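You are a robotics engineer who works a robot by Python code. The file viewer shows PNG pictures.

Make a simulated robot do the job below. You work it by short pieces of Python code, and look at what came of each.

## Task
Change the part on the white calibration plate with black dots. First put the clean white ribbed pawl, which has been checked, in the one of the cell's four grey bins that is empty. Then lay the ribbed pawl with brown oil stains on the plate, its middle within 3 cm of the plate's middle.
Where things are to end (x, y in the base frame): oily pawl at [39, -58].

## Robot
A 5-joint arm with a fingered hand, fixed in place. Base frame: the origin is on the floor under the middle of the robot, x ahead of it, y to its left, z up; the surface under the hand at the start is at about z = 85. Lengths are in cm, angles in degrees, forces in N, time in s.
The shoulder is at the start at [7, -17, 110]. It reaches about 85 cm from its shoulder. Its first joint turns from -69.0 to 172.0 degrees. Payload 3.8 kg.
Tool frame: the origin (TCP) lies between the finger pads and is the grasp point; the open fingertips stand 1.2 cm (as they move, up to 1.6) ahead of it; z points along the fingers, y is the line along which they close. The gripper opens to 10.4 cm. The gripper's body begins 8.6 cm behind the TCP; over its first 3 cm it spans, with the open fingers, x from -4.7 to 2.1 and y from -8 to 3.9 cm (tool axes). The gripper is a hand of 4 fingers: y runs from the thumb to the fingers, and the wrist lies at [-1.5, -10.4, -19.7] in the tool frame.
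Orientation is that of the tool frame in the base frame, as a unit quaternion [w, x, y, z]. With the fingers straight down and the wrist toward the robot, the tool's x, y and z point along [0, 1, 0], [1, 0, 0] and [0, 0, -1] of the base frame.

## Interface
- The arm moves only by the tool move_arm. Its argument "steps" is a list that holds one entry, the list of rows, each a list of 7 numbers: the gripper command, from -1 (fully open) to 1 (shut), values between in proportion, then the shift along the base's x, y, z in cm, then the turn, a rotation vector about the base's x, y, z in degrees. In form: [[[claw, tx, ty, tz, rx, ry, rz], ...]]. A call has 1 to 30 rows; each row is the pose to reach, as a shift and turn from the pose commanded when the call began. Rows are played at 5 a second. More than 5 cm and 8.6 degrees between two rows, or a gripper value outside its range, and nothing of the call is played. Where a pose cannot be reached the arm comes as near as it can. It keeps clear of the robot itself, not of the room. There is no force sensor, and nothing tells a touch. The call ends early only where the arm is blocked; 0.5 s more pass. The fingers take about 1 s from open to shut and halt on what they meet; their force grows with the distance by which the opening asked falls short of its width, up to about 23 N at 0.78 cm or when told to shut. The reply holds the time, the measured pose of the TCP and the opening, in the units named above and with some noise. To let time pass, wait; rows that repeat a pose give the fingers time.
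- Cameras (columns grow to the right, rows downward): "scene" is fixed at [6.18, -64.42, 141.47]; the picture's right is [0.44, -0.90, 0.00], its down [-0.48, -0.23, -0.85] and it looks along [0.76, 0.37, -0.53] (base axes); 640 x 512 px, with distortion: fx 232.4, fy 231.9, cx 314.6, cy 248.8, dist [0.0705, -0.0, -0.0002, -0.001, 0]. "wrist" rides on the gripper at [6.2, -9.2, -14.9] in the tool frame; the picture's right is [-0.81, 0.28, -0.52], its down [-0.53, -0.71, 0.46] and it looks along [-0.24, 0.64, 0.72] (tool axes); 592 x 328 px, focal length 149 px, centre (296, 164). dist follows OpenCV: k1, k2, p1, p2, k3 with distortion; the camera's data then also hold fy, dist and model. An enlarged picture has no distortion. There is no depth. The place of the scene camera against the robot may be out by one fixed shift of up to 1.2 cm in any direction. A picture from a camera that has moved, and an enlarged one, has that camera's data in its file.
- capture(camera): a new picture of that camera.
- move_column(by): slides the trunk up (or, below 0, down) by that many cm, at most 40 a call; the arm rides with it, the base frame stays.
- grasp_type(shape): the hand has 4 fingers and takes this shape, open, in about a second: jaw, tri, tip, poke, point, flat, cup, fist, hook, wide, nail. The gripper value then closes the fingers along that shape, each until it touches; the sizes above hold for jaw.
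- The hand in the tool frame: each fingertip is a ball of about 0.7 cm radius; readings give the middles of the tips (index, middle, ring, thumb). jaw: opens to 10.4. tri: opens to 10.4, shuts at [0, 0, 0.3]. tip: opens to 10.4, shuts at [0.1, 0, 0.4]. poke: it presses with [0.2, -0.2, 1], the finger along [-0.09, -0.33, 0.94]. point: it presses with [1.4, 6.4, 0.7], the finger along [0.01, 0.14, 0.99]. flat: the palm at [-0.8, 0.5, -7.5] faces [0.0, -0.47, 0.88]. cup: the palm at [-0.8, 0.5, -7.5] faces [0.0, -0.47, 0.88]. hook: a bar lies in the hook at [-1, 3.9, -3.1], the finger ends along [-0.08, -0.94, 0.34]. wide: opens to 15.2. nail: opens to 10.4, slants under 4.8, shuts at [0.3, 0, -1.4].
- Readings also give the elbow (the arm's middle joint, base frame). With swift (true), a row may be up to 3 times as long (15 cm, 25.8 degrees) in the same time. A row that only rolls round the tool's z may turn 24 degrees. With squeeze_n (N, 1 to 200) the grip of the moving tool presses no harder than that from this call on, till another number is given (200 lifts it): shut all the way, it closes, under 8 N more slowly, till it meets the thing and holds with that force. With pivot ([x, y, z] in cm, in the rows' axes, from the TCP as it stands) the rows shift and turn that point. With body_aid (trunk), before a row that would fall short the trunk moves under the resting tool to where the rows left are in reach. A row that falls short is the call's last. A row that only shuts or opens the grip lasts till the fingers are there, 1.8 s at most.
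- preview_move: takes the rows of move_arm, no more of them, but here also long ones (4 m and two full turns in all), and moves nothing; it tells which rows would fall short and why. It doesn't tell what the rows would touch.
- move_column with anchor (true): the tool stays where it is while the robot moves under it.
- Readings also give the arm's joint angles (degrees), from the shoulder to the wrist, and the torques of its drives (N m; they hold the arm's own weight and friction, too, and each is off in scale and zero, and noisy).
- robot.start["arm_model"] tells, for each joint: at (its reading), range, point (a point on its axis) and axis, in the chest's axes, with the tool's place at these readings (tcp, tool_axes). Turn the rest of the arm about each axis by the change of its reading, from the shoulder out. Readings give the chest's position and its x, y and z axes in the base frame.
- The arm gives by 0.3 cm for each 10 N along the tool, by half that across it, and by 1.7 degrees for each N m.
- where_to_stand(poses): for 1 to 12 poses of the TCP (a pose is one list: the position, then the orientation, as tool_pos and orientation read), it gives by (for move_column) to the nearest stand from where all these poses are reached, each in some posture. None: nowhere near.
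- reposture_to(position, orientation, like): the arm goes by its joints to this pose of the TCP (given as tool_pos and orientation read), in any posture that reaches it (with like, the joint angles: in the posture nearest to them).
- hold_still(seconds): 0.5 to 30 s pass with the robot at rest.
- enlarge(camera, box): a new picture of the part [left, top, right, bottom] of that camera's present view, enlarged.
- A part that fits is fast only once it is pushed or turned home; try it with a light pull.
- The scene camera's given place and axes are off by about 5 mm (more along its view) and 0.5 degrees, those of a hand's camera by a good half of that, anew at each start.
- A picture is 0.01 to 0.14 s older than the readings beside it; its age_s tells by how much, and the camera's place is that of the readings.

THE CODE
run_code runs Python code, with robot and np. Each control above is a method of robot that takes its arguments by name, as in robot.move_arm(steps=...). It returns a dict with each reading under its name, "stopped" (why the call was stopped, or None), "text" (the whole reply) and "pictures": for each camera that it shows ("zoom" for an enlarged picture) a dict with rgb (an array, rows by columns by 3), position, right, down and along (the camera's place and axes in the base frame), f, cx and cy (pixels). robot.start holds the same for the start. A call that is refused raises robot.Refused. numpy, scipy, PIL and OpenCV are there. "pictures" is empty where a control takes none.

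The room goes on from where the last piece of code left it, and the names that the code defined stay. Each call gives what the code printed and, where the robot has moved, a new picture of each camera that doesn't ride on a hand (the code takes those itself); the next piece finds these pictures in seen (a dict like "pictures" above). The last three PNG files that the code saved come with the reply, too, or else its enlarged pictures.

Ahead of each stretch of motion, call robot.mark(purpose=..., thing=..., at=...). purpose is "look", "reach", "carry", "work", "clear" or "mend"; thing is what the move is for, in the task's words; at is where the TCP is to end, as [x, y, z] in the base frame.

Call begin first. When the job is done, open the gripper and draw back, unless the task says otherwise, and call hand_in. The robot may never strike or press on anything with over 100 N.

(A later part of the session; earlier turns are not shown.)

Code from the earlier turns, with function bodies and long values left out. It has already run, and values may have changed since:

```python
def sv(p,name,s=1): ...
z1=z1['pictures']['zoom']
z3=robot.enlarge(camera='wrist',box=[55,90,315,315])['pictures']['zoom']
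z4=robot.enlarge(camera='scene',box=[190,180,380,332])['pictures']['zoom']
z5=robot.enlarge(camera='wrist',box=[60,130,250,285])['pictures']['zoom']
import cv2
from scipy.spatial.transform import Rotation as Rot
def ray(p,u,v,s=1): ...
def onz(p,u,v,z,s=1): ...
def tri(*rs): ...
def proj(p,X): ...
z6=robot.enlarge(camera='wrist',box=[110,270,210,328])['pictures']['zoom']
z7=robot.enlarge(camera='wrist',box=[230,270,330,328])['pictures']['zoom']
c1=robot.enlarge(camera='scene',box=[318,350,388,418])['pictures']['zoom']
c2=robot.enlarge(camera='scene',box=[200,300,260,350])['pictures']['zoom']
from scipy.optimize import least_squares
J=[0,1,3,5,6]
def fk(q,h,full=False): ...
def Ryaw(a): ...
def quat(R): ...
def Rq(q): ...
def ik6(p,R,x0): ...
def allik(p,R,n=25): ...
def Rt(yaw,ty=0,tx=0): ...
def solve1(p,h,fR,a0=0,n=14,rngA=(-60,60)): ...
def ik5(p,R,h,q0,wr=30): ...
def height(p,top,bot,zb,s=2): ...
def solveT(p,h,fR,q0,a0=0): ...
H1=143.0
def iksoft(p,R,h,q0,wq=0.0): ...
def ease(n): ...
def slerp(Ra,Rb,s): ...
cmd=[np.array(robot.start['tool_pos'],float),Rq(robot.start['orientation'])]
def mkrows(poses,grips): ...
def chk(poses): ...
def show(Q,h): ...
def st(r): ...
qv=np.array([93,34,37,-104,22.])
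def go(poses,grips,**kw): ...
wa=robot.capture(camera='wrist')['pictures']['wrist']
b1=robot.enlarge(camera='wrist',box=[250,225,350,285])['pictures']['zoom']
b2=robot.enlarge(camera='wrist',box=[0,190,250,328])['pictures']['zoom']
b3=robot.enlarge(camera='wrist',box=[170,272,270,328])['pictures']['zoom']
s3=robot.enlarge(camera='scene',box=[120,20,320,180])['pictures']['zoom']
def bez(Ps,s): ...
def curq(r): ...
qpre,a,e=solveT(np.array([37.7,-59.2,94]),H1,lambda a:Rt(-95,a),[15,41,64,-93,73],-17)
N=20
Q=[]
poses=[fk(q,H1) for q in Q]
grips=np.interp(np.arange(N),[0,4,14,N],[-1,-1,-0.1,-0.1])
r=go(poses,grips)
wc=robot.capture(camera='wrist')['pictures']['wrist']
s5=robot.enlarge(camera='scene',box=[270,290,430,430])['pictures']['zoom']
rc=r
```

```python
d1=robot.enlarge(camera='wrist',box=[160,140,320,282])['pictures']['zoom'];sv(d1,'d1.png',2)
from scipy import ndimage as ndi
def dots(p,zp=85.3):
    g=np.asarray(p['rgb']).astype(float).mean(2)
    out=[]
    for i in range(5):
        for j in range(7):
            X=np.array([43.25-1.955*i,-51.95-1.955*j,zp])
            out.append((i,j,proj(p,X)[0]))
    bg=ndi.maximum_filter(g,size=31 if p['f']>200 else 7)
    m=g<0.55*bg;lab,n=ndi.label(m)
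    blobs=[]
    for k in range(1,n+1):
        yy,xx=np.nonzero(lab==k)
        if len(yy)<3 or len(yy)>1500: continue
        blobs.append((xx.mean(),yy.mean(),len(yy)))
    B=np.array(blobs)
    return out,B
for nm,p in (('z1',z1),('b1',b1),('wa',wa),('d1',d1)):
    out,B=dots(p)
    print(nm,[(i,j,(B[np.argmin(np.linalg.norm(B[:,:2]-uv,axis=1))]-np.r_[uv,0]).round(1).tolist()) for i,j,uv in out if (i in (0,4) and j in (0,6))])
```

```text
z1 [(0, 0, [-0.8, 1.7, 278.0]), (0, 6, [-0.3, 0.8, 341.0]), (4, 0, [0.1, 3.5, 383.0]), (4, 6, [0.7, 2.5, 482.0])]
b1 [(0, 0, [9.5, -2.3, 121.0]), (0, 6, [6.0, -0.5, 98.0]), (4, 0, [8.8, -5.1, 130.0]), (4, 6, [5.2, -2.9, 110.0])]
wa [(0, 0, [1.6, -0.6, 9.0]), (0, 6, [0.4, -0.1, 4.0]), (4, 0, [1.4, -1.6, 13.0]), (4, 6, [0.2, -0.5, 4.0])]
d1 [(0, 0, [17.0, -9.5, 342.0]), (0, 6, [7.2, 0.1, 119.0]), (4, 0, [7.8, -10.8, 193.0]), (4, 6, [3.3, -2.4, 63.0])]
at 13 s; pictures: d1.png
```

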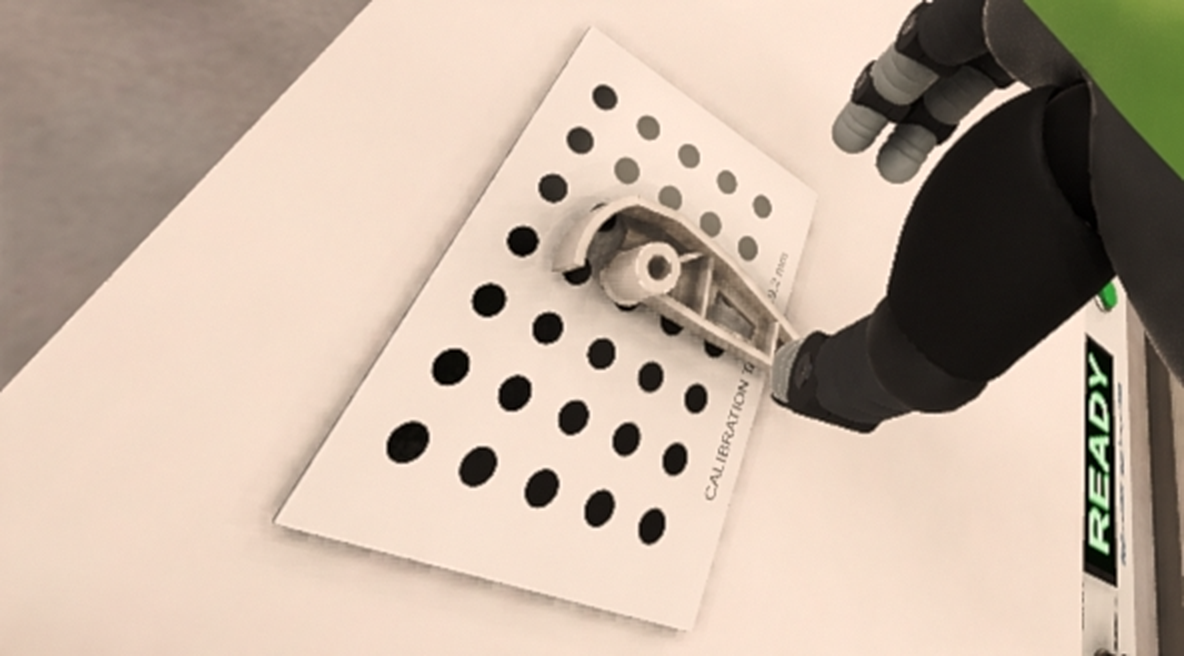

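```python
IJ=[(i,j) for i in range(5) for j in (0,1)]+[(0,2),(3,2),(4,2),(0,5),(0,6),(1,6),(4,6),(2,6),(3,6)]
obsD={}
for nm,p in (('z1',z1),('b1',b1),('wa',wa),('d1',d1)):
    out,B=dots(p);pred={(i,j):uv for i,j,uv in out}
    near=lambda uv:B[np.argmin(np.linalg.norm(B[:,:2]-uv,axis=1)),:2]
    cs=[(0,0),(0,6),(4,0),(4,6)]
    Hm=cv2.getPerspectiveTransform(np.float32(cs),np.float32([near(pred[c]) for c in cs]))
    o={}
    for ij in IJ:
        uv=cv2.perspectiveTransform(np.float32([[ij]]),Hm)[0,0];b=near(uv)
        if np.linalg.norm(b-uv)<1.2:o[ij]=b
    obsD[nm]=o;print(nm,len(o))
pics={'z1':(z1,'S'),'c1':(c1,'S'),'c2':(c2,'S'),'z4':(z4,'S'),'s5':(s5,'S'),'z3':(z3,0),'z5':(z5,0),'z6':(z6,0),'z7':(z7,0),'wa':(wa,1),'b1':(b1,2),'b2':(b2,2),'b3':(b3,2),'d1':(d1,3),'wc':(wc,3)}
h2=lambda u,v:np.array([(u+.5)/2-.5,(v+.5)/2-.5])
pts={'boss':{'c1':h2(652,273),'b1':h2(611,320),'d1':h2(658,266)},
'seam':{'c1':h2(795,272),'d1':h2(636,201)},
'hook':{'c1':h2(640,157),'b1':h2(563,280),'d1':h2(581,267)},
'rib2L':{'c1':h2(560,489),'b1':h2(631,392),'d1':h2(705,320)},
'rib2R':{'c1':h2(718,522),'b1':h2(676,362),'d1':h2(715,254)},
'rib1L':{'c1':h2(480,703),'b1':h2(669,473)},
'tipL':{'c1':h2(411,886),'b1':h2(699,533)},
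'pc00':{'z1':np.array([207,67.]),'z7':h2(343,571),'d1':h2(274,521),'b1':h2(361,320)},
'screw':{'z1':np.array([627,173.]),'z7':h2(937,585),'wc':h2(464,234)},
'oboss':{'c2':h2(767,295),'z6':h2(486,524),'b2':h2(1019,603)},
'ohook':{'c2':h2(828,208),'z6':h2(540,369),'b2':h2(998,579)},
'slotFL':{'z4':h2(397,272),'z5':h2(674,97),'b2':h2(382,383)},
'slotNR1':{'z4':h2(474,519),'z5':h2(759,531),'b2':h2(908,480)},
'slotNR2':{'z4':h2(689,338),'z5':h2(945,241),'b2':h2(809,180)},
'floorFL':{'z4':h2(467,457),'z5':h2(724,172),'b2':h2(599,290)},
'floorNRFL':{'z4':h2(738,531),'z3':h2(693,311),'b2':h2(903,147)},
'ledgeFL':{'z4':h2(444,281),'z5':h2(718,100),'b2':h2(436,320)},
'holeNear':{'z5':h2(560,545),'b2':h2(787,627)},
}
names=list(pts)
X0=[tri(*[ray(pics[k][0],*uv) for k,uv in pts[n].items()])[0] for n in names]
def corr(p,g,x):
    M=np.array([p['right'],p['down'],p['along']]).T;pos=np.array(p['position'],float)
    if g=='S':
        pos=pos+x[0:3];M=Rot.from_rotvec(np.radians(x[3:6])).as_matrix()@M
    else:
        pos=pos+M@x[6:9];M=M@Rot.from_rotvec(np.radians(x[9:12])).as_matrix()
        if g is not None:
            e=x[17+6*g:23+6*g];pos=pos+e[:3];M=Rot.from_rotvec(np.radians(e[3:])).as_matrix()@M
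    q=dict(p);q.update(position=pos,right=M[:,0],down=M[:,1],along=M[:,2]);return q
def res(x):
    C={k:corr(p,g,x) for k,(p,g) in pics.items()};r=[]
    c,s=np.cos(np.radians(x[15])),np.sin(np.radians(x[15]))
    for nm,o in obsD.items():
        ij=np.array(list(o));L=-ij*x[16]
        X=np.c_[x[12]+c*L[:,0]-s*L[:,1],x[13]+s*L[:,0]+c*L[:,1],np.full(len(L),x[14])]
        r+=list(((proj(C[nm],X)-np.array(list(o.values())))/0.5).ravel())
    for i,n in enumerate(names):
        for k,uv in pts[n].items(): r+=list((proj(C[k],x[41+3*i:44+3*i])[0]-uv)/1.5)
    r+=list(x[0:3]/0.8)+list(x[3:6]/0.4)+list(x[6:9]/0.25)+list(x[9:12]/0.3)
    for g in range(4): r+=list(x[17+6*g:20+6*g]/0.07)+list(x[20+6*g:23+6*g]/0.12)
    r.append((x[16]-1.92)/0.01)
    return np.array(r)
x0=np.r_[np.zeros(12),43.25,-51.95,85.3,0,1.95,np.zeros(24),np.ravel(X0)]
S=least_squares(res,x0,loss='soft_l1');xb=S.x
sd=np.sqrt(np.diag(np.linalg.inv(S.jac.T@S.jac)))
print('cost',S.cost,len(S.fun),'scene',xb[:6],'wrist',xb[6:12],'plate',xb[12:17],sd[12:17]);print(xb[17:41].reshape(4,6))
for i,n in enumerate(names):print(n,xb[41+3*i:44+3*i],sd[41+3*i:44+3*i])
Rc=Rq(rc['orientation']);tips=np.array(rc['tool_pos'])+np.array(rc['fingertips'])@Rc.T
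print(tips);print(proj(corr(s5,'S',xb),tips)*2+.5);print(proj(corr(d1,3,xb),tips)*2+.5)
```

```text
z1 19
b1 19
wa 19
d1 19
cost 15.822346130850866 291 scene [ 0.8   0.21 -0.79 -0.23  0.41 -0.14] wrist [-0.09  0.02 -0.27 -0.11 -0.15 -0.13] plate [ 42.9  -52.27  85.23   0.31   1.92] [0.15 0.13 0.28 0.23 0.01]
[[-0.02 -0.   -0.    0.    0.06 -0.  ]
 [-0.   -0.03  0.   -0.08  0.    0.03]
 [ 0.02  0.02  0.01  0.06 -0.08  0.01]
 [-0.    0.01 -0.    0.01  0.04 -0.04]]
boss [ 39.51 -58.54  87.4 ] [0.17 0.14 0.29]
seam [ 40.86 -60.4   86.76] [0.18 0.14 0.29]
hook [ 41.58 -57.7   86.8 ] [0.17 0.14 0.29]
rib2L [ 36.53 -58.23  86.17] [0.16 0.14 0.29]
rib2R [ 36.93 -60.46  86.45] [0.21 0.14 0.37]
rib1L [ 33.28 -58.19  86.08] [0.17 0.15 0.31]
tipL [ 30.78 -58.16  85.88] [0.17 0.15 0.31]
pc00 [ 44.55 -50.08  85.17] [0.15 0.14 0.3 ]
screw [ 48.2  -70.    84.86] [0.21 0.17 0.31]
oboss [ 40.12 -22.47  87.05] [0.14 0.14 0.3 ]
ohook [ 42.27 -21.59  86.34] [0.14 0.14 0.3 ]
slotFL [72.66 -2.95 99.52] [0.25 0.32 0.4 ]
slotNR1 [ 53.31 -23.15  99.58] [0.16 0.18 0.33]
slotNR2 [ 72.91 -23.08  99.58] [0.24 0.24 0.37]
floorFL [74.75 -4.54 85.56] [0.29 0.34 0.48]
floorNRFL [ 74.71 -24.82  85.97] [0.33 0.31 0.47]
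ledgeFL [74.84 -4.49 98.19] [0.29 0.33 0.43]
holeNear [ 49.93 -15.36  98.1 ] [0.17 0.24 0.59]
[[ 37.88 -62.66  93.5 ]
 [ 36.32 -62.43  94.04]
 [ 36.66 -58.21 100.07]
 [ 37.72 -55.42  93.85]]
[[814.35 569.85]
 [793.74 604.56]
 [667.55 393.81]
 [568.38 463.28]]
[[ 861.66  138.55]
 [ 906.25  168.07]
 [1079.96  252.34]
 [ 813.11  378.88]]
at 13 s; pictures: none, as the robot has not moved
```

```python
def line(p0,p1,n,h,fR,q0,a0):
    out=[];q=q0;a=a0;QQ=[]
    for s in ease(n):
        p=p0+(p1-p0)*s
        q,a,e=solveT(p,h,fR,q,a);out.append(fk(q,h));QQ.append(np.r_[q,a,e])
    return out,np.array(QQ)
G1=np.array([37.78,-59.55,86.35])
poses,QQ=line(cmd[0],G1,7,H1,lambda a:Rt(-95,a),qpre,-16)
print(QQ,chk(poses))
grips=np.linspace(-0.1,0.1,8)[1:]
pv_=robot.preview_move(steps=[mkrows(poses,grips)])['text'];print(pv_)
if 'every row' in pv_:
    r=go(poses,grips)
    d2=robot.enlarge(camera='wrist',box=[230,130,370,260])['pictures']['zoom'];sv(d2,'d2.png',2)
    s6=robot.enlarge(camera='scene',box=[305,335,405,420])['pictures']['zoom'];sv(s6,'s6.png',2)
```

```text
[[ 14.34  40.43  62.56 -88.89  75.24 -15.17   0.  ]
 [ 13.82  39.98  61.4  -86.3   76.53 -13.84   0.  ]
 [ 13.04  39.37  59.77 -82.45  78.49 -11.76   0.  ]
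 [ 12.07  38.73  58.   -77.86  80.87  -9.13   0.  ]
 [ 11.01  38.18  56.47 -73.26  83.37  -6.31   0.  ]
 [ 10.07  37.83  55.48 -69.64  85.46  -3.92   0.  ]
 [  9.66  37.71  55.16 -68.19  86.34  -2.92   0.  ]] (np.float64(1.6670424908460268), np.float64(2.8253409445509035))
every row is in reach
fingertips at the last pose, as now bent (base frame): [[38.2, -63.1, 86.0], [36.5, -62.9, 86.1], [35.6, -58.6, 92.1], [38.0, -55.8, 86.2]]
{'stopped': None, 'clock': 15.1, 'tool_pos': [37.67, -59.47, 86.66], 'orientation': [0.002, 0.999, -0.044, -0.024], 'finger_gap': 4.66, 'fingertips': [[0.88, 3.03, 0.4], [-0.96, 3.08, 0.39], [-2.51, -0.73, -5.5], [-0.03, -3.09, 0.33]], 'joint angles': [9.1, 38.0, 0.0, 56.7, 0.0, -69.2, 86.7], 'joint torques': [5.39, 13.71, -1.04, 4.55, -0.14, -0.04, -0.1], 'elbow': [13.83, -37.82, 117.09], 'chest position': [-0.01, 0.12, 142.81]}
err [-0.11  0.08  0.31] [-0.36 -0.15 -0.03]
at 15 s; pictures: scene, d2.png, s6.png
```

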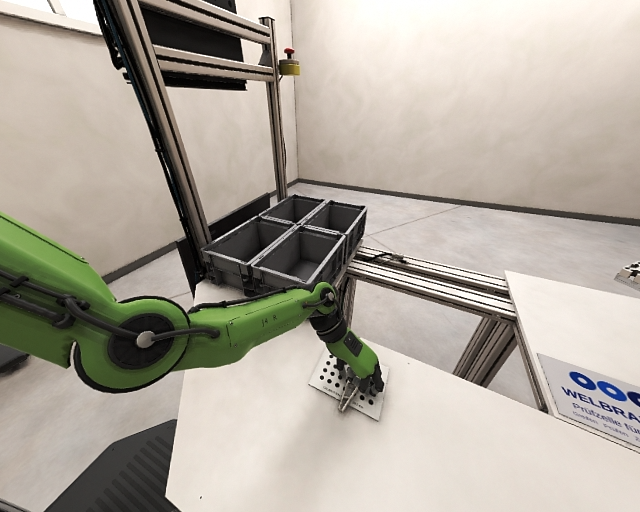

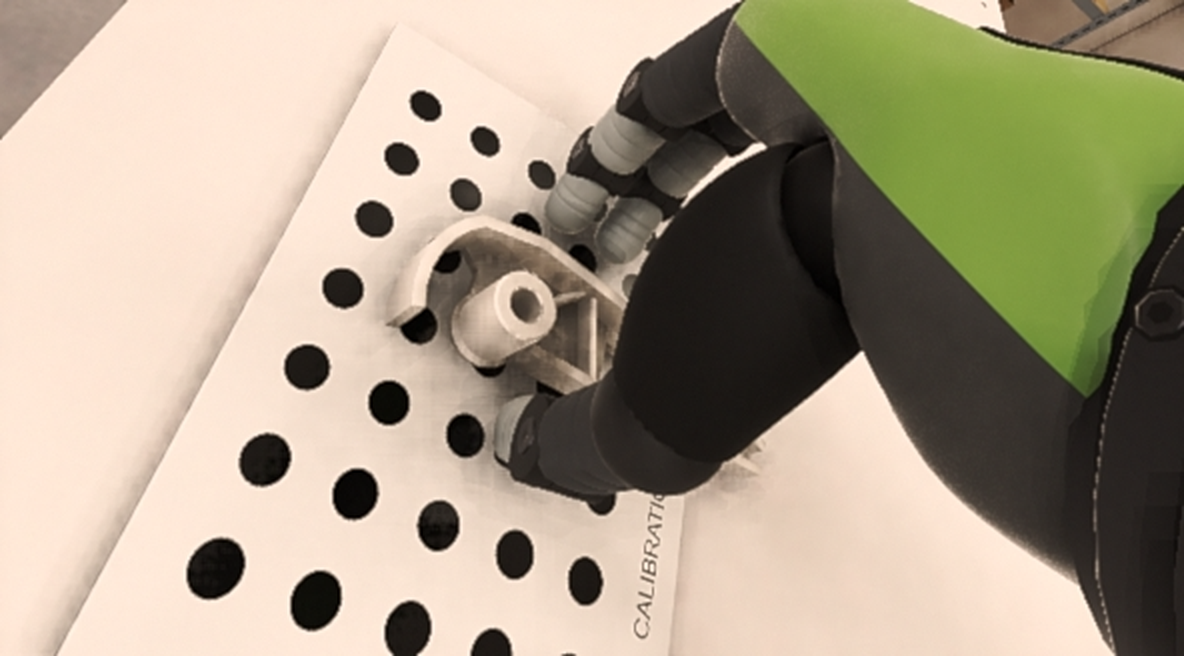

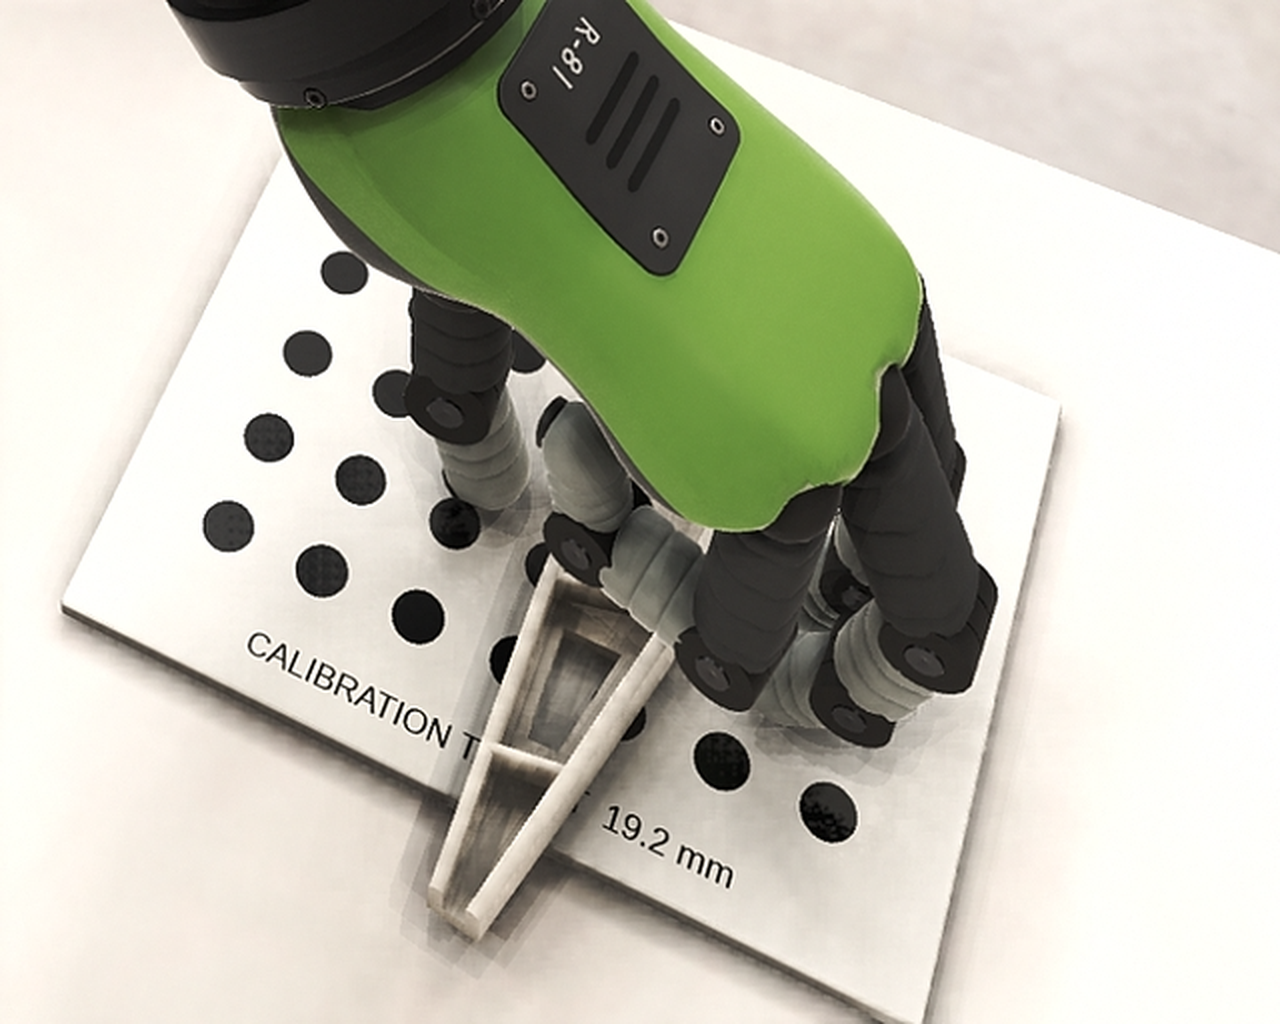

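```python
P=(cmd[0]+[0,0,0.2],cmd[1])
r=go([P,P],[0.3,1],squeeze_n=10)
d3=robot.enlarge(camera='wrist',box=[230,130,370,260])['pictures']['zoom'];sv(d3,'d3.png',2)
s7=robot.enlarge(camera='scene',box=[305,335,405,420])['pictures']['zoom'];sv(s7,'s7.png',2)
rg1=r
```

```text
{'stopped': None, 'clock': 16.0, 'tool_pos': [37.87, -59.4, 86.72], 'orientation': [0.002, 0.999, -0.045, -0.026], 'finger_gap': 2.93, 'fingertips': [[0.91, 2.32, 0.39], [-0.93, 2.13, 0.38], [-2.59, -0.71, -5.75], [0.05, -1.94, 0.19]], 'joint angles': [9.1, 38.0, 0.0, 56.9, 0.0, -69.6, 86.6], 'joint torques': [5.96, 14.12, -0.27, 4.72, -0.18, -0.06, -0.15], 'elbow': [14.13, -37.83, 117.11], 'chest position': [0.03, 0.07, 142.81]}
err [0.09 0.15 0.17] [-0.36  0.08 -0.15]
at 16 s; pictures: scene, d3.png, s7.png
```

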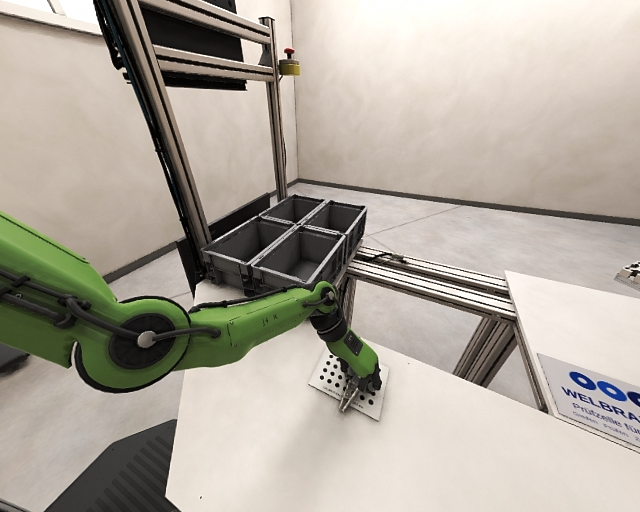

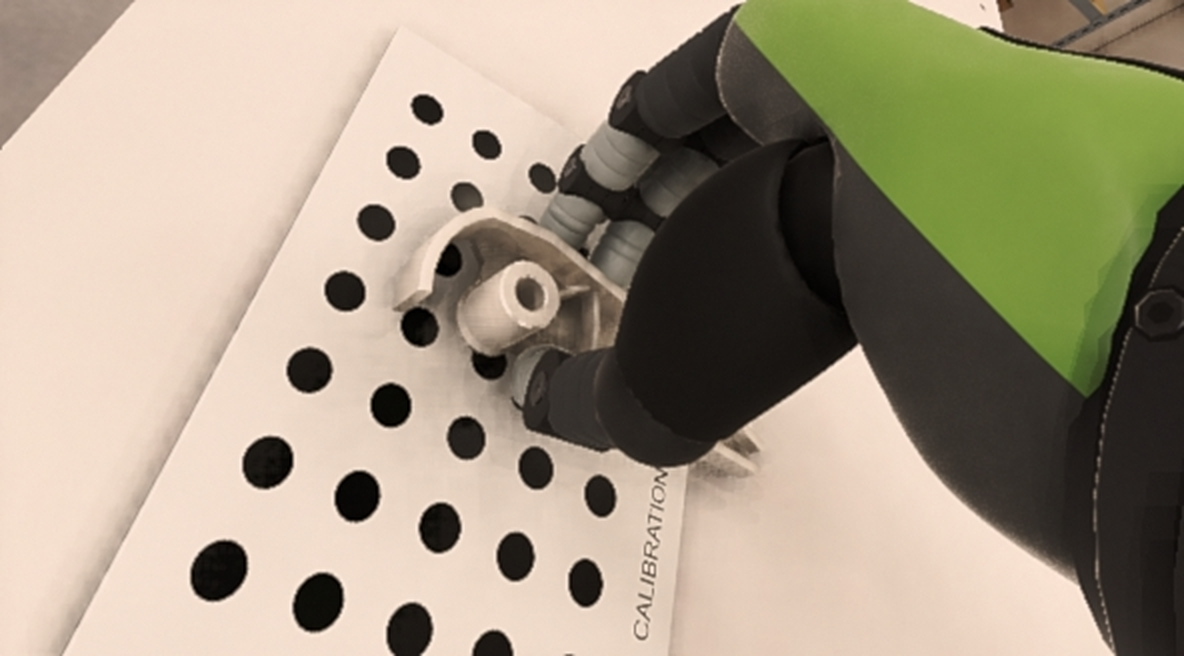

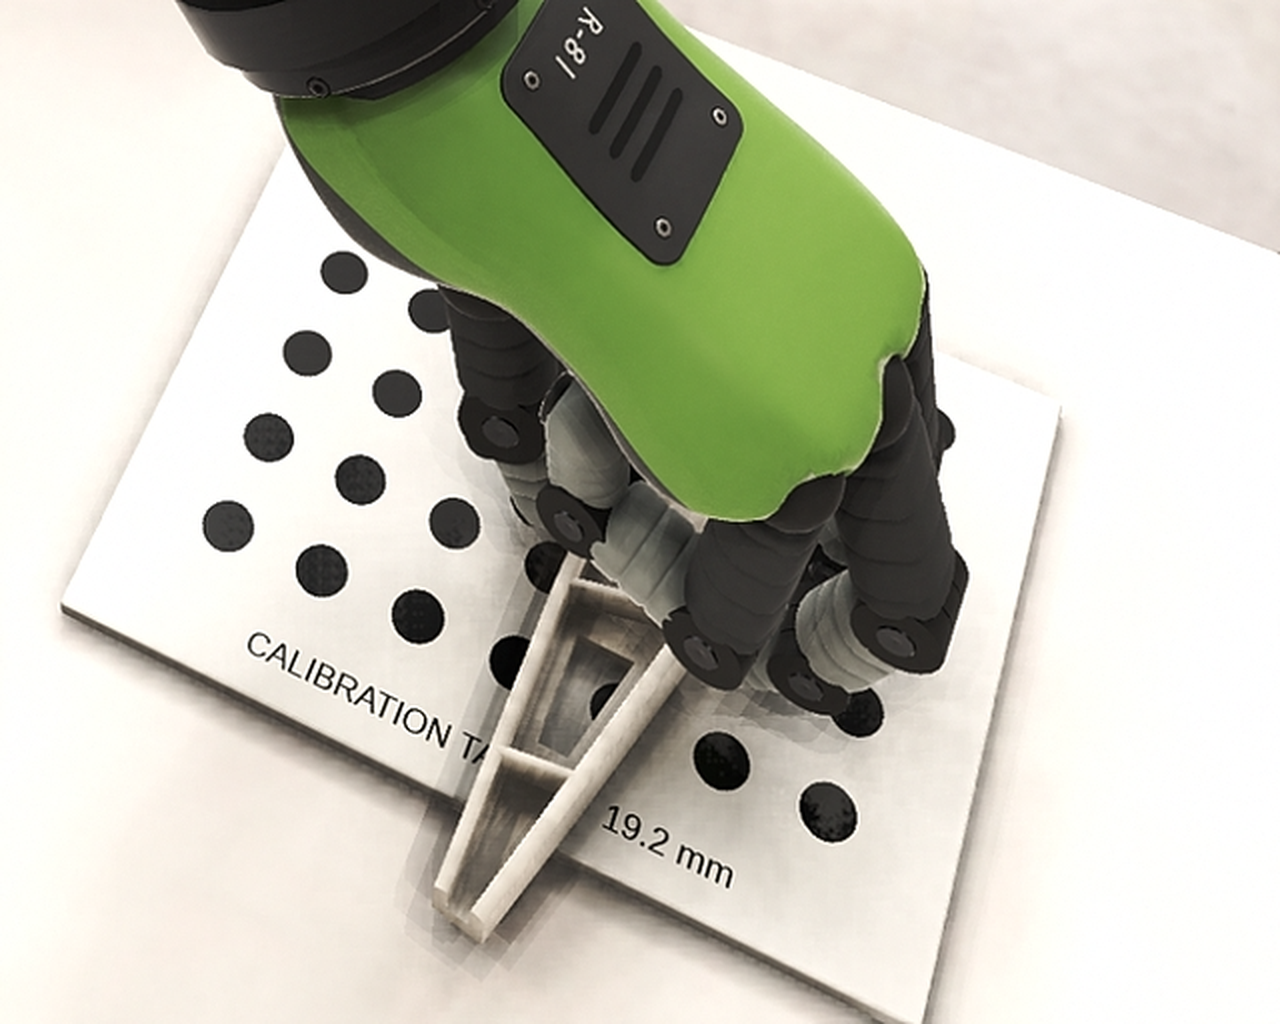

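```python
robot.mark(purpose='carry',thing='clean white ribbed pawl',at=[65.5,-11.4,87.3])
poses,QQ=line(cmd[0],cmd[0]+[0,0,5.5],5,H1,lambda a:Rt(-95,a),curq(r),-3)
print(QQ,chk(poses))
r=go(poses,[1]*5)
d4=robot.enlarge(camera='wrist',box=[230,130,370,260])['pictures']['zoom'];sv(d4,'d4.png',2)
s8=robot.enlarge(camera='scene',box=[305,325,405,420])['pictures']['zoom'];sv(s8,'s8.png',2)
```

```text
[[ 10.46  37.95  55.67 -70.79  84.71  -4.74   0.  ]
 [ 11.65  38.44  56.79 -75.08  82.16  -7.56   0.  ]
 [ 12.81  39.09  58.31 -79.75  79.54 -10.4    0.  ]
 [ 13.64  39.65  59.62 -83.27  77.63 -12.42   0.  ]
 [ 13.96  39.88  60.14 -84.62  76.9  -13.16   0.  ]] (np.float64(1.6637967345309335), np.float64(2.8470526541045755))
{'stopped': None, 'clock': 17.5, 'tool_pos': [37.84, -59.45, 92.14], 'orientation': [-0.003, 0.993, -0.044, -0.114], 'finger_gap': 2.52, 'fingertips': [[0.78, 2.06, 0.35], [-0.81, 1.99, 0.27], [-2.55, -0.59, -6.49], [0.04, -1.71, 0.29]], 'joint angles': [13.7, 40.0, 0.0, 61.2, 0.0, -85.3, 77.3], 'joint torques': [6.17, 13.98, -0.34, 6.09, -0.12, -0.11, -0.01], 'elbow': [15.88, -38.88, 118.15], 'chest position': [-0.02, -0.02, 142.76]}
err [0.06 0.1  0.09] [-0.24 -0.05 -0.05]
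at 17 s; pictures: scene, d4.png, s8.png
```

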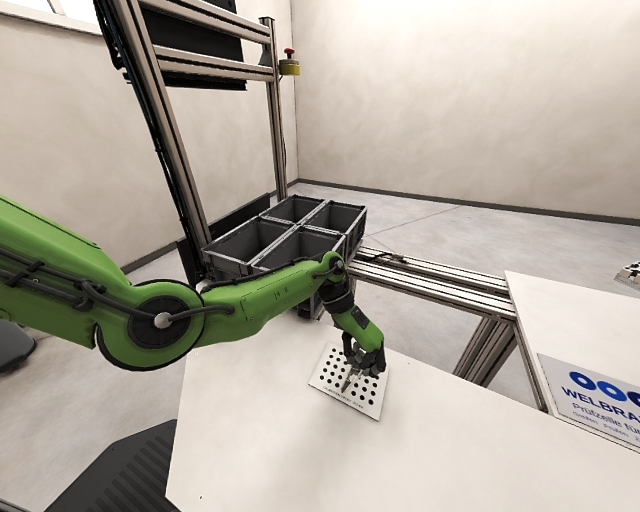

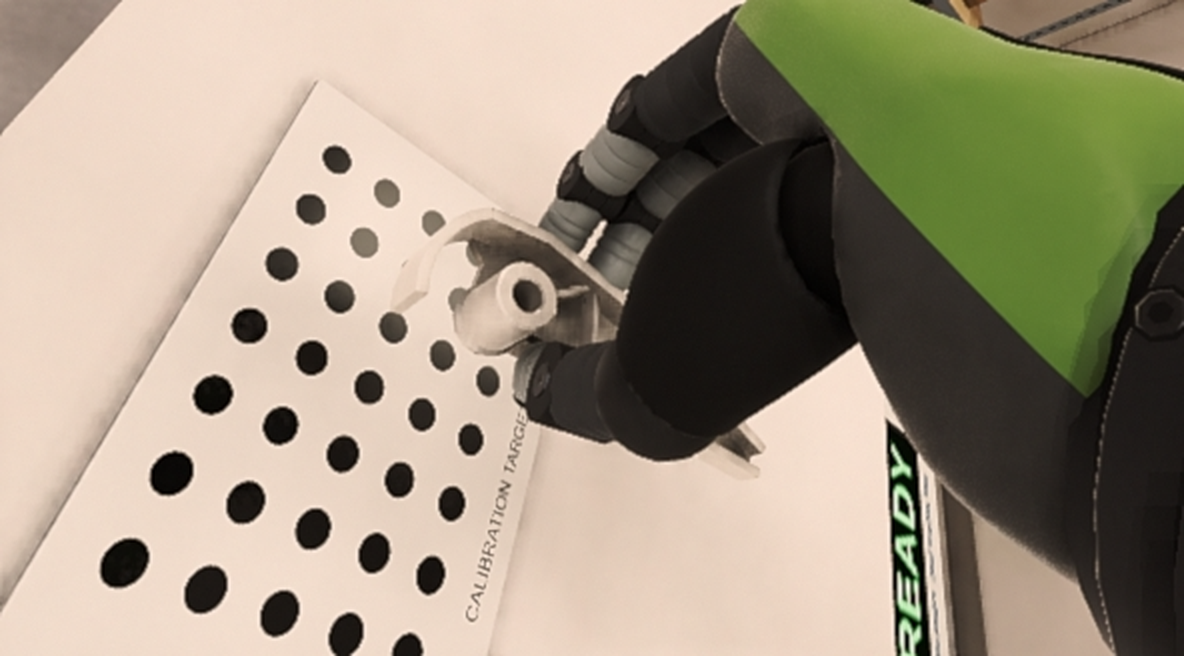

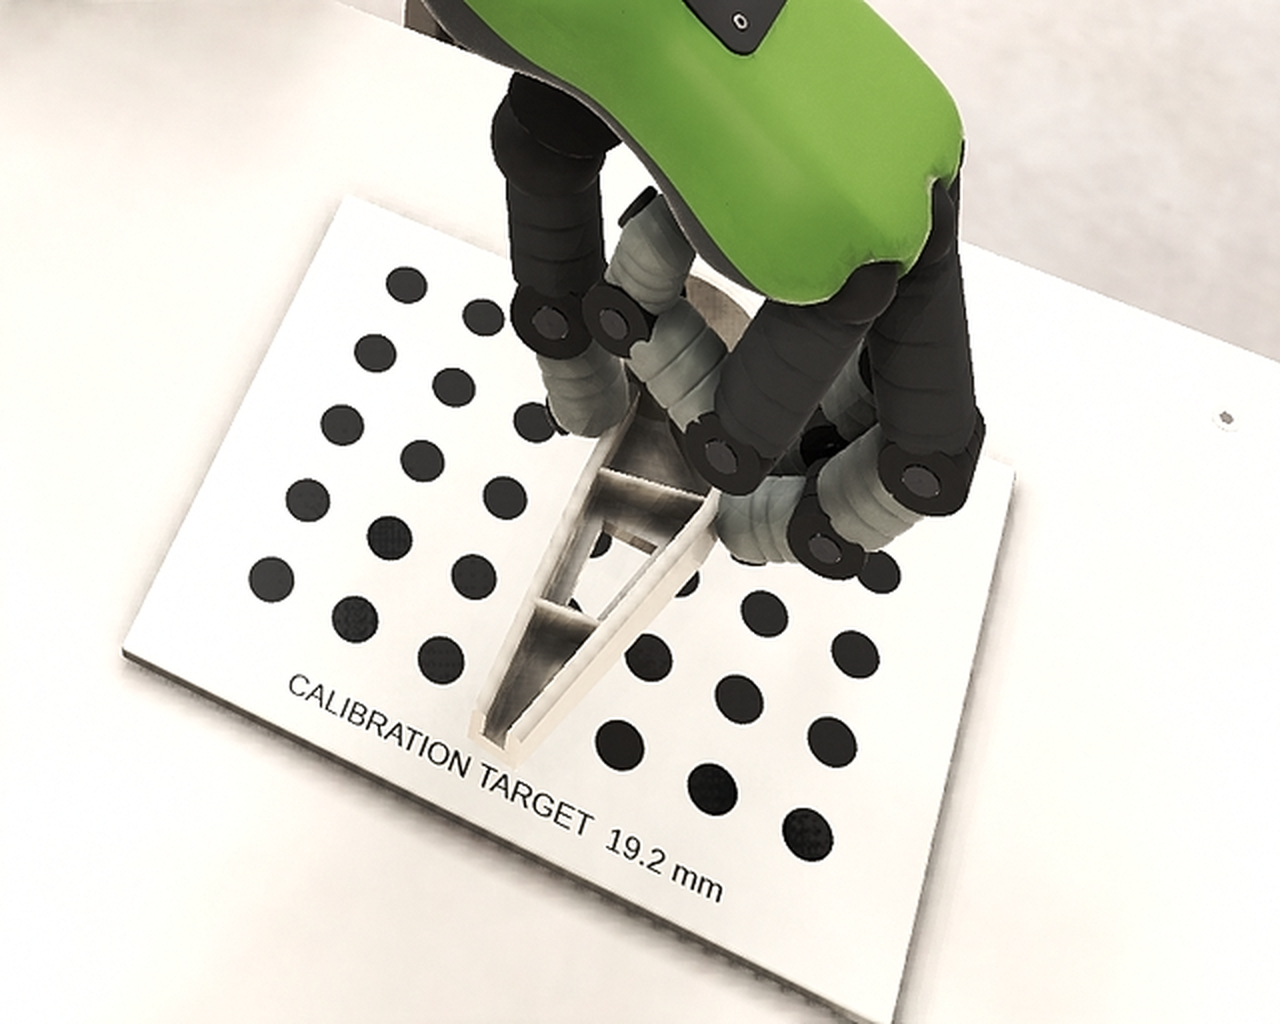

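```python
PB=np.array([65.5,-11.4,104.])
qb,yb,e=solveT(PB,H1,lambda a:Rt(a,-3),[35,-3,60,-60,-4],5);print(qb,yb,e)
q0=curq(r)
def cat(Ps,n):
    # smooth path by arc length
    ss=np.linspace(0,1,400);X=np.array([bez(Ps,s) for s in ss])
    L=np.r_[0,np.cumsum(np.linalg.norm(np.diff(X,axis=0),axis=1))];L/=L[-1]
    return [np.array([np.interp(s,L,X[:,k]) for k in range(3)]) for s in ease(n)]
N=24
PP=cat([cmd[0],[38.5,-58,108],[47,-48,112],[63,-22,111],[65.5,-11.4,111],PB],N)
Q=[]
y0=cmd[0][1]
for p,s in zip(PP,ease(N)):
    u=np.clip((p[1]-y0)/(PB[1]-y0),0,1);u=0.7*u+0.3*s
    Rt_=Rt(-95+(yb+95)*u,-13+10*u)
    Q.append(iksoft(p,Rt_,H1,Q[-1] if Q else q0))
show(Q,H1)
poses=[fk(q,H1) for q in Q];print(chk(poses))
print(robot.preview_move(steps=[mkrows(poses,[1]*N)])['text'])
```

```text
[ 32.81  -4.2   78.62 -74.54 -10.81] 10.910969138309826 1.2999514782415613e-13
[ 14.  40.  61. -85.  77.] [ 37.8 -59.5  92.4] z [-0.23  0.01 -0.97] y [-0.08 -1.    0.  ] elb [ 16. -39. 118.] wr [ 42. -49. 112.]
[ 13.  41.  64. -87.  77.] [ 37.9 -59.4  93.3] z [-0.23  0.   -0.97] y [-0.08 -1.    0.01] elb [ 16. -39. 119.] wr [ 42. -49. 113.]
[ 12.  41.  67. -90.  76.] [ 38.  -59.2  94.7] z [-0.24 -0.01 -0.97] y [-0.06 -1.    0.03] elb [ 15. -39. 119.] wr [ 42. -48. 114.]
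[ 11.  42.  72. -93.  75.] [ 38.3 -58.7  96.6] z [-0.25 -0.03 -0.97] y [-0.03 -1.    0.04] elb [ 15. -40. 119.] wr [ 42. -48. 116.]
[ 11.  43.  77. -97.  73.] [ 38.9 -57.9  98.9] z [-0.25 -0.06 -0.97] y [ 0.01 -1.    0.06] elb [ 15. -40. 119.] wr [ 42. -46. 118.]
[  11.   44.   83. -100.   71.] [ 39.9 -56.5 101.3] z [-0.25 -0.08 -0.97] y [ 0.06 -1.    0.06] elb [ 14. -40. 119.] wr [ 43. -45. 120.]
[  11.   43.   89. -103.   67.] [ 41.3 -54.5 103.5] z [-0.23 -0.09 -0.97] y [ 0.14 -0.99  0.06] elb [ 15. -40. 119.] wr [ 43. -43. 122.]
[  12.   42.   94. -105.   63.] [ 43.  -52.  105.5] z [-0.21 -0.1  -0.97] y [ 0.24 -0.97  0.04] elb [ 15. -40. 119.] wr [ 43. -40. 125.]
[  14.   40.   99. -106.   58.] [ 45.  -49.1 107. ] z [-0.18 -0.09 -0.98] y [ 0.35 -0.94  0.02] elb [ 16. -39. 119.] wr [ 44. -38. 126.]
[  16.   37.  102. -105.   52.] [ 47.1 -45.8 108.1] z [-0.15 -0.09 -0.98] y [ 0.47 -0.88  0.  ] elb [ 17. -37. 118.] wr [ 44. -36. 128.]
[  18.   33.  104. -105.   46.] [ 49.4 -42.4 109. ] z [-0.12 -0.07 -0.99] y [ 0.59 -0.81 -0.01] elb [ 19. -35. 117.] wr [ 44. -33. 129.]
[  20.   29.  105. -103.   39.] [ 51.6 -38.8 109.6] z [-0.1  -0.06 -0.99] y [ 0.69 -0.72 -0.02] elb [ 20. -33. 116.] wr [ 45. -31. 130.]
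[  22.   24.  105. -101.   32.] [ 53.7 -35.1 110. ] z [-0.07 -0.05 -1.  ] y [ 0.79 -0.61 -0.03] elb [ 22. -31. 116.] wr [ 46. -29. 130.]
[ 25.  19. 104. -99.  25.] [ 55.8 -31.5 110.2] z [-0.05 -0.04 -1.  ] y [ 0.87 -0.5  -0.03] elb [ 23. -28. 115.] wr [ 47. -27. 130.]
[ 26.  15. 102. -96.  19.] [ 57.8 -27.9 110.3] z [-0.04 -0.03 -1.  ] y [ 0.93 -0.38 -0.02] elb [ 24. -26. 115.] wr [ 48. -25. 130.]
[ 28.  10. 100. -93.  12.] [ 59.6 -24.5 110.1] z [-0.02 -0.03 -1.  ] y [ 0.97 -0.26 -0.01] elb [ 25. -23. 115.] wr [ 50. -23. 130.]
[ 30.   6.  97. -90.   7.] [ 61.3 -21.3 109.9] z [-0.01 -0.03 -1.  ] y [ 0.99 -0.15 -0.01] elb [ 26. -21. 115.] wr [ 51. -21. 130.]
[ 31.   3.  93. -88.   2.] [ 62.7 -18.4 109.4] z [-0.   -0.03 -1.  ] y [ 1.   -0.05 -0.  ] elb [ 27. -19. 116.] wr [ 52. -19. 129.]
[ 33.   0.  89. -85.  -3.] [ 63.9 -15.8 108.7] z [ 0.   -0.03 -1.  ] y [1.   0.04 0.  ] elb [ 28. -17. 116.] wr [ 53. -17. 128.]
[ 33.  -2.  86. -82.  -6.] [ 64.7 -13.6 107.8] z [ 0.01 -0.04 -1.  ] y [0.99 0.11 0.  ] elb [ 28. -16. 116.] wr [ 54. -16. 128.]
[ 34.  -3.  83. -79.  -9.] [ 65.3 -12.2 106.5] z [ 0.01 -0.04 -1.  ] y [0.99 0.16 0.  ] elb [ 28. -15. 116.] wr [ 55. -14. 126.]
[ 33.  -4.  80. -77. -10.] [ 65.5 -11.6 105.2] z [ 0.01 -0.05 -1.  ] y [0.98 0.18 0.  ] elb [ 28. -15. 116.] wr [ 55. -14. 125.]
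[ 33.  -4.  79. -75. -11.] [ 65.5 -11.4 104.3] z [ 0.01 -0.05 -1.  ] y [0.98 0.19 0.  ] elb [ 28. -14. 116.] wr [ 55. -14. 124.]
[ 33.  -4.  79. -75. -11.] [ 65.5 -11.4 104. ] z [ 0.01 -0.05 -1.  ] y [ 0.98  0.19 -0.  ] elb [ 28. -14. 116.] wr [ 55. -14. 124.]
(np.float64(4.267823213415532), np.float64(8.392921767579342))
every row is in reach
fingertips at the last pose, as now bent (base frame): [[67.3, -10.2, 103.7], [67.6, -11.7, 103.9], [65.4, -13.5, 110.7], [63.8, -11.6, 103.8]]
at 17 s; pictures: scene
```

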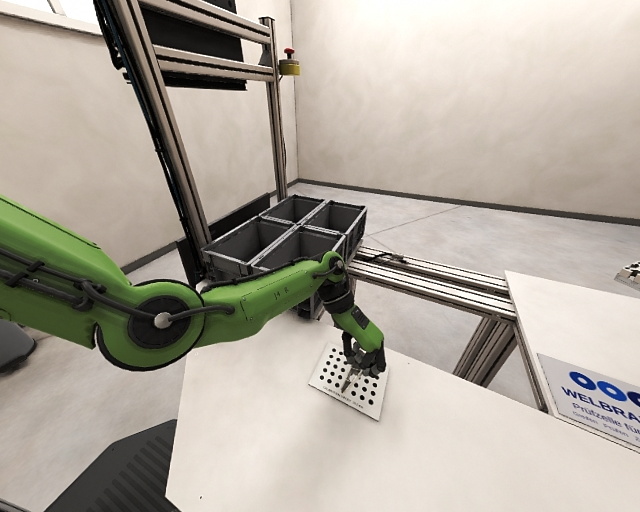

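```python
r=go(poses,[1]*N)
we=robot.capture(camera='wrist')['pictures']['wrist'];sv(we,'we.png',2)
e1=robot.enlarge(camera='wrist',box=[120,90,400,328])['pictures']['zoom'];sv(e1,'e1.png',2)
s9=robot.enlarge(camera='scene',box=[170,150,350,310])['pictures']['zoom'];sv(s9,'s9.png',2)
re_=r
```

```text
{'stopped': None, 'clock': 23.2, 'tool_pos': [65.44, -11.34, 104.21], 'orientation': [0.02, 0.636, 0.771, -0.017], 'finger_gap': 2.3, 'fingertips': [[0.87, 2.05, 0.42], [-0.9, 1.92, 0.48], [-2.54, -0.39, -6.54], [0.12, -1.68, 0.3]], 'joint angles': [32.9, -4.2, 0.0, 79.1, 0.0, -75.2, -10.8], 'joint torques': [11.62, -2.14, -0.28, 7.51, -0.16, 0.45, -0.07], 'elbow': [27.97, -14.62, 115.8], 'chest position': [-0.0, 0.0, 142.76]}
err [-0.06  0.06  0.21] [-0.02  0.04  0.05]
at 23 s; pictures: scene, we.png, e1.png, s9.png
```

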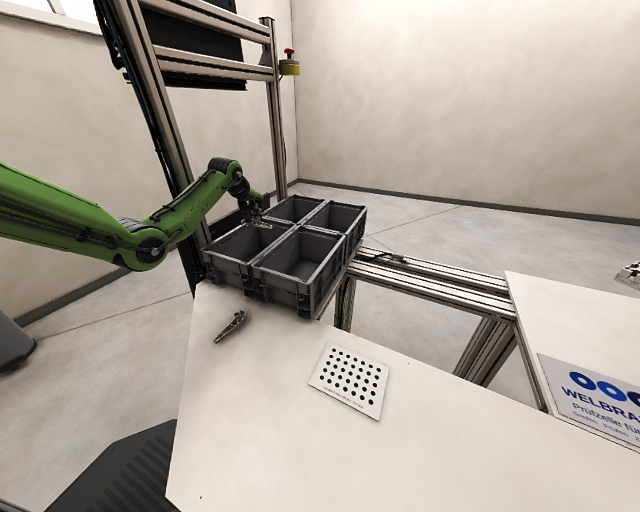

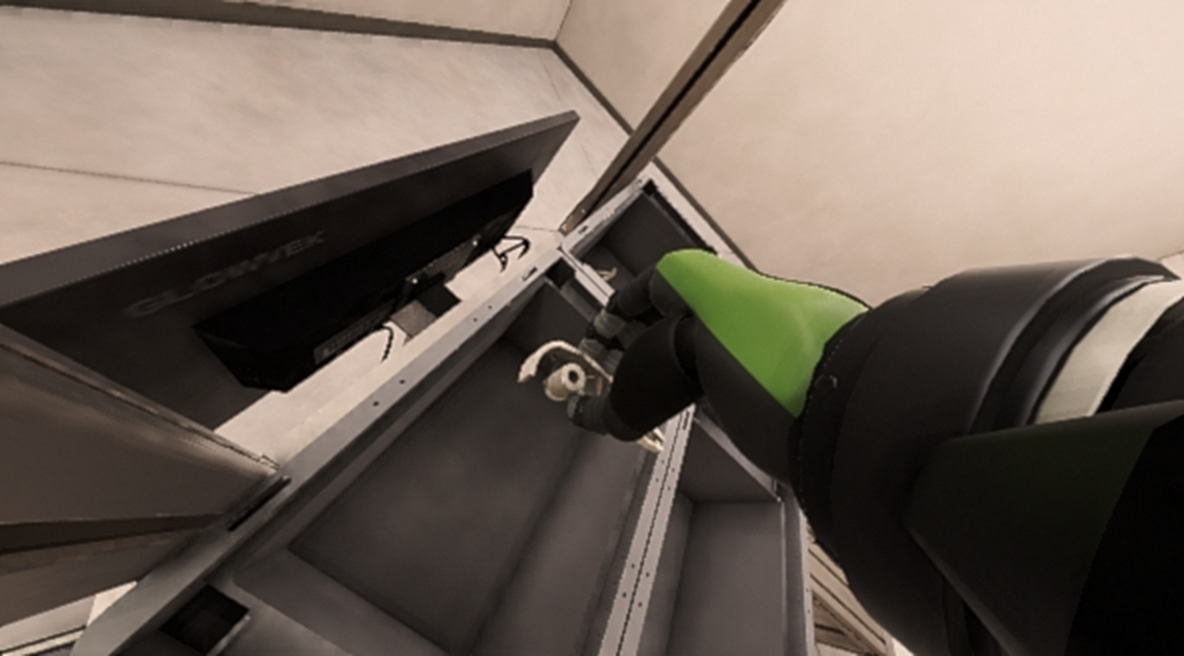

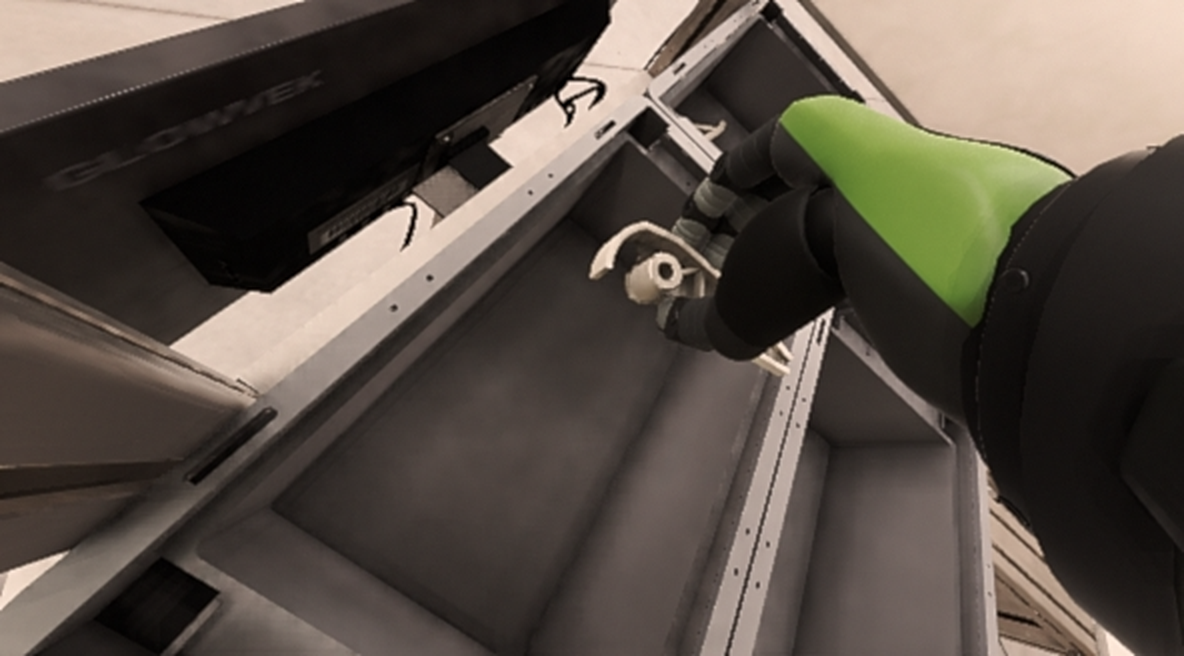

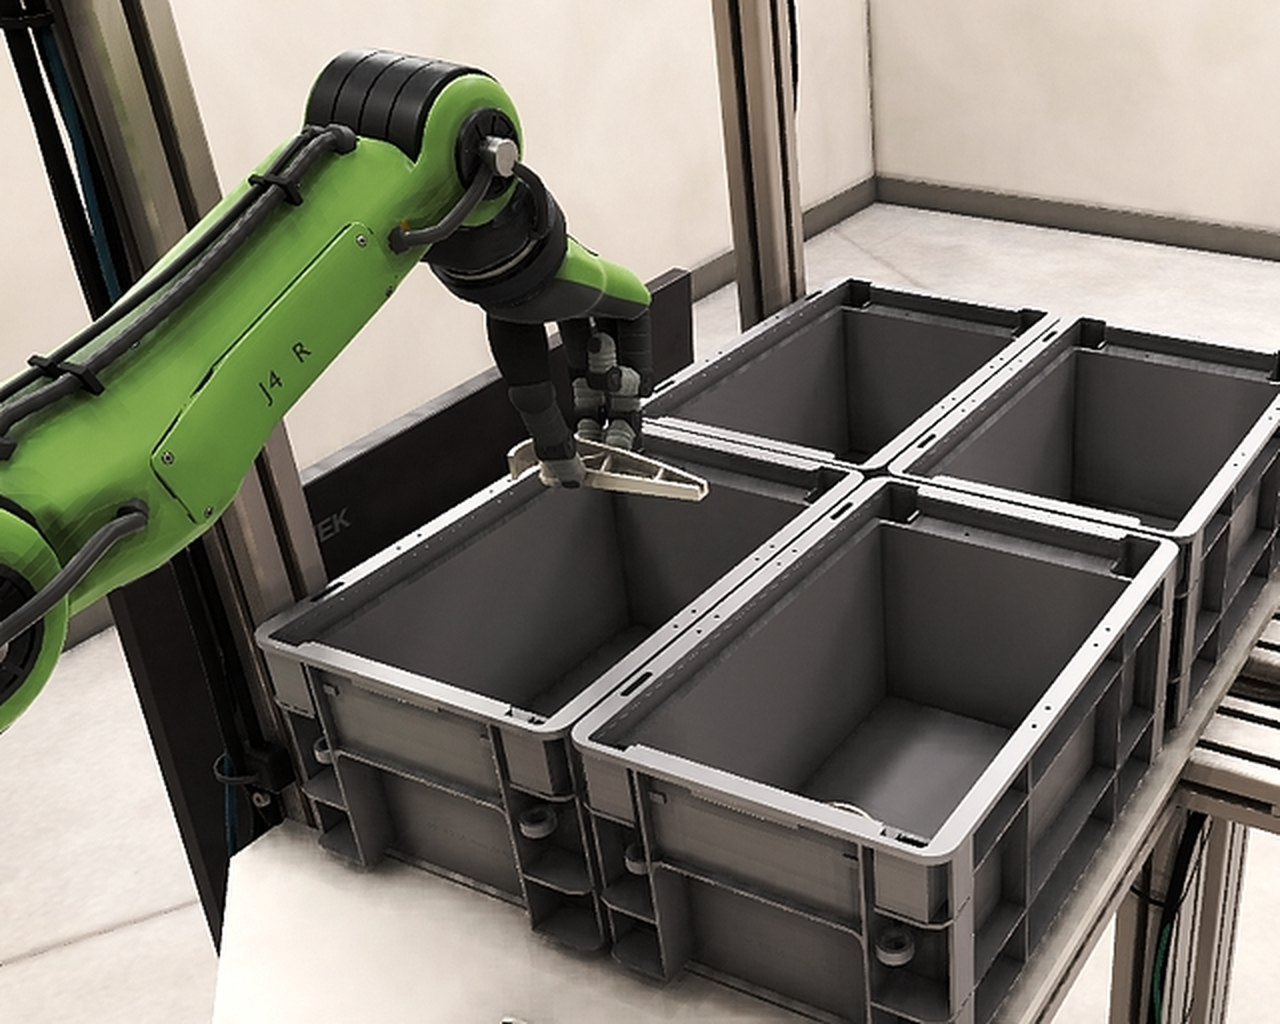

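```python
d5=robot.enlarge(camera='wrist',box=[230,130,370,260])['pictures']['zoom'];sv(d5,'d5.png',2)
s10=robot.enlarge(camera='scene',box=[228,195,288,243])['pictures']['zoom'];sv(s10,'s10.png',2)
Ce=corr(e1,None,xb);Cs=corr(s9,'S',xb)
print('floor FL',tri(ray(Ce,568,217,2),ray(Cs,632,622,2),ray(corr(b2,2,xb),599,290,2),ray(corr(z5,0,xb),724,172,2)))
print('floor NL',tri(ray(Ce,272,507,2),ray(corr(z5,0,xb),432,460,2)))
print('floor NR bin far left',tri(ray(Ce,832,446,2),ray(Cs,887,696,2),ray(corr(b2,2,xb),903,147,2)))
for z in (85.5,86): print(z,onz(Ce,272,507,z,2),onz(Ce,568,217,z,2),onz(Ce,527,653,z,2))
print('holes',tri(ray(Ce,394,308,2),ray(Cs,399,548,2)),tri(ray(Ce,430,277,2),ray(Cs,418,537,2)))
print('tip',tri(ray(Ce,785,370,2),ray(Cs,702,491,2)))
```

```text
floor FL (array([74.64, -4.72, 85.86]), [0.15, 0.12, 0.05, 0.14])
floor NL (array([50.96, -4.84, 86.63]), [0.06, 0.06])
floor NR bin far left (array([ 70.11, -28.82,  93.69]), [2.57, 3.33, 3.52])
85.5 [50.89 -4.81 85.5 ] [74.8  -4.85 85.5 ] [ 51.53 -20.9   85.5 ]
86 [50.95 -4.83 86.  ] [74.5  -4.87 86.  ] [ 51.58 -20.68  86.  ]
holes (array([58.24, -3.28, 99.6 ]), [0.11, 0.11]) (array([59.84, -3.21, 99.52]), [0.17, 0.17])
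tip (array([ 65.88, -18.57, 103.09]), [0.03, 0.03])
at 23 s; pictures: d5.png, s10.png
```

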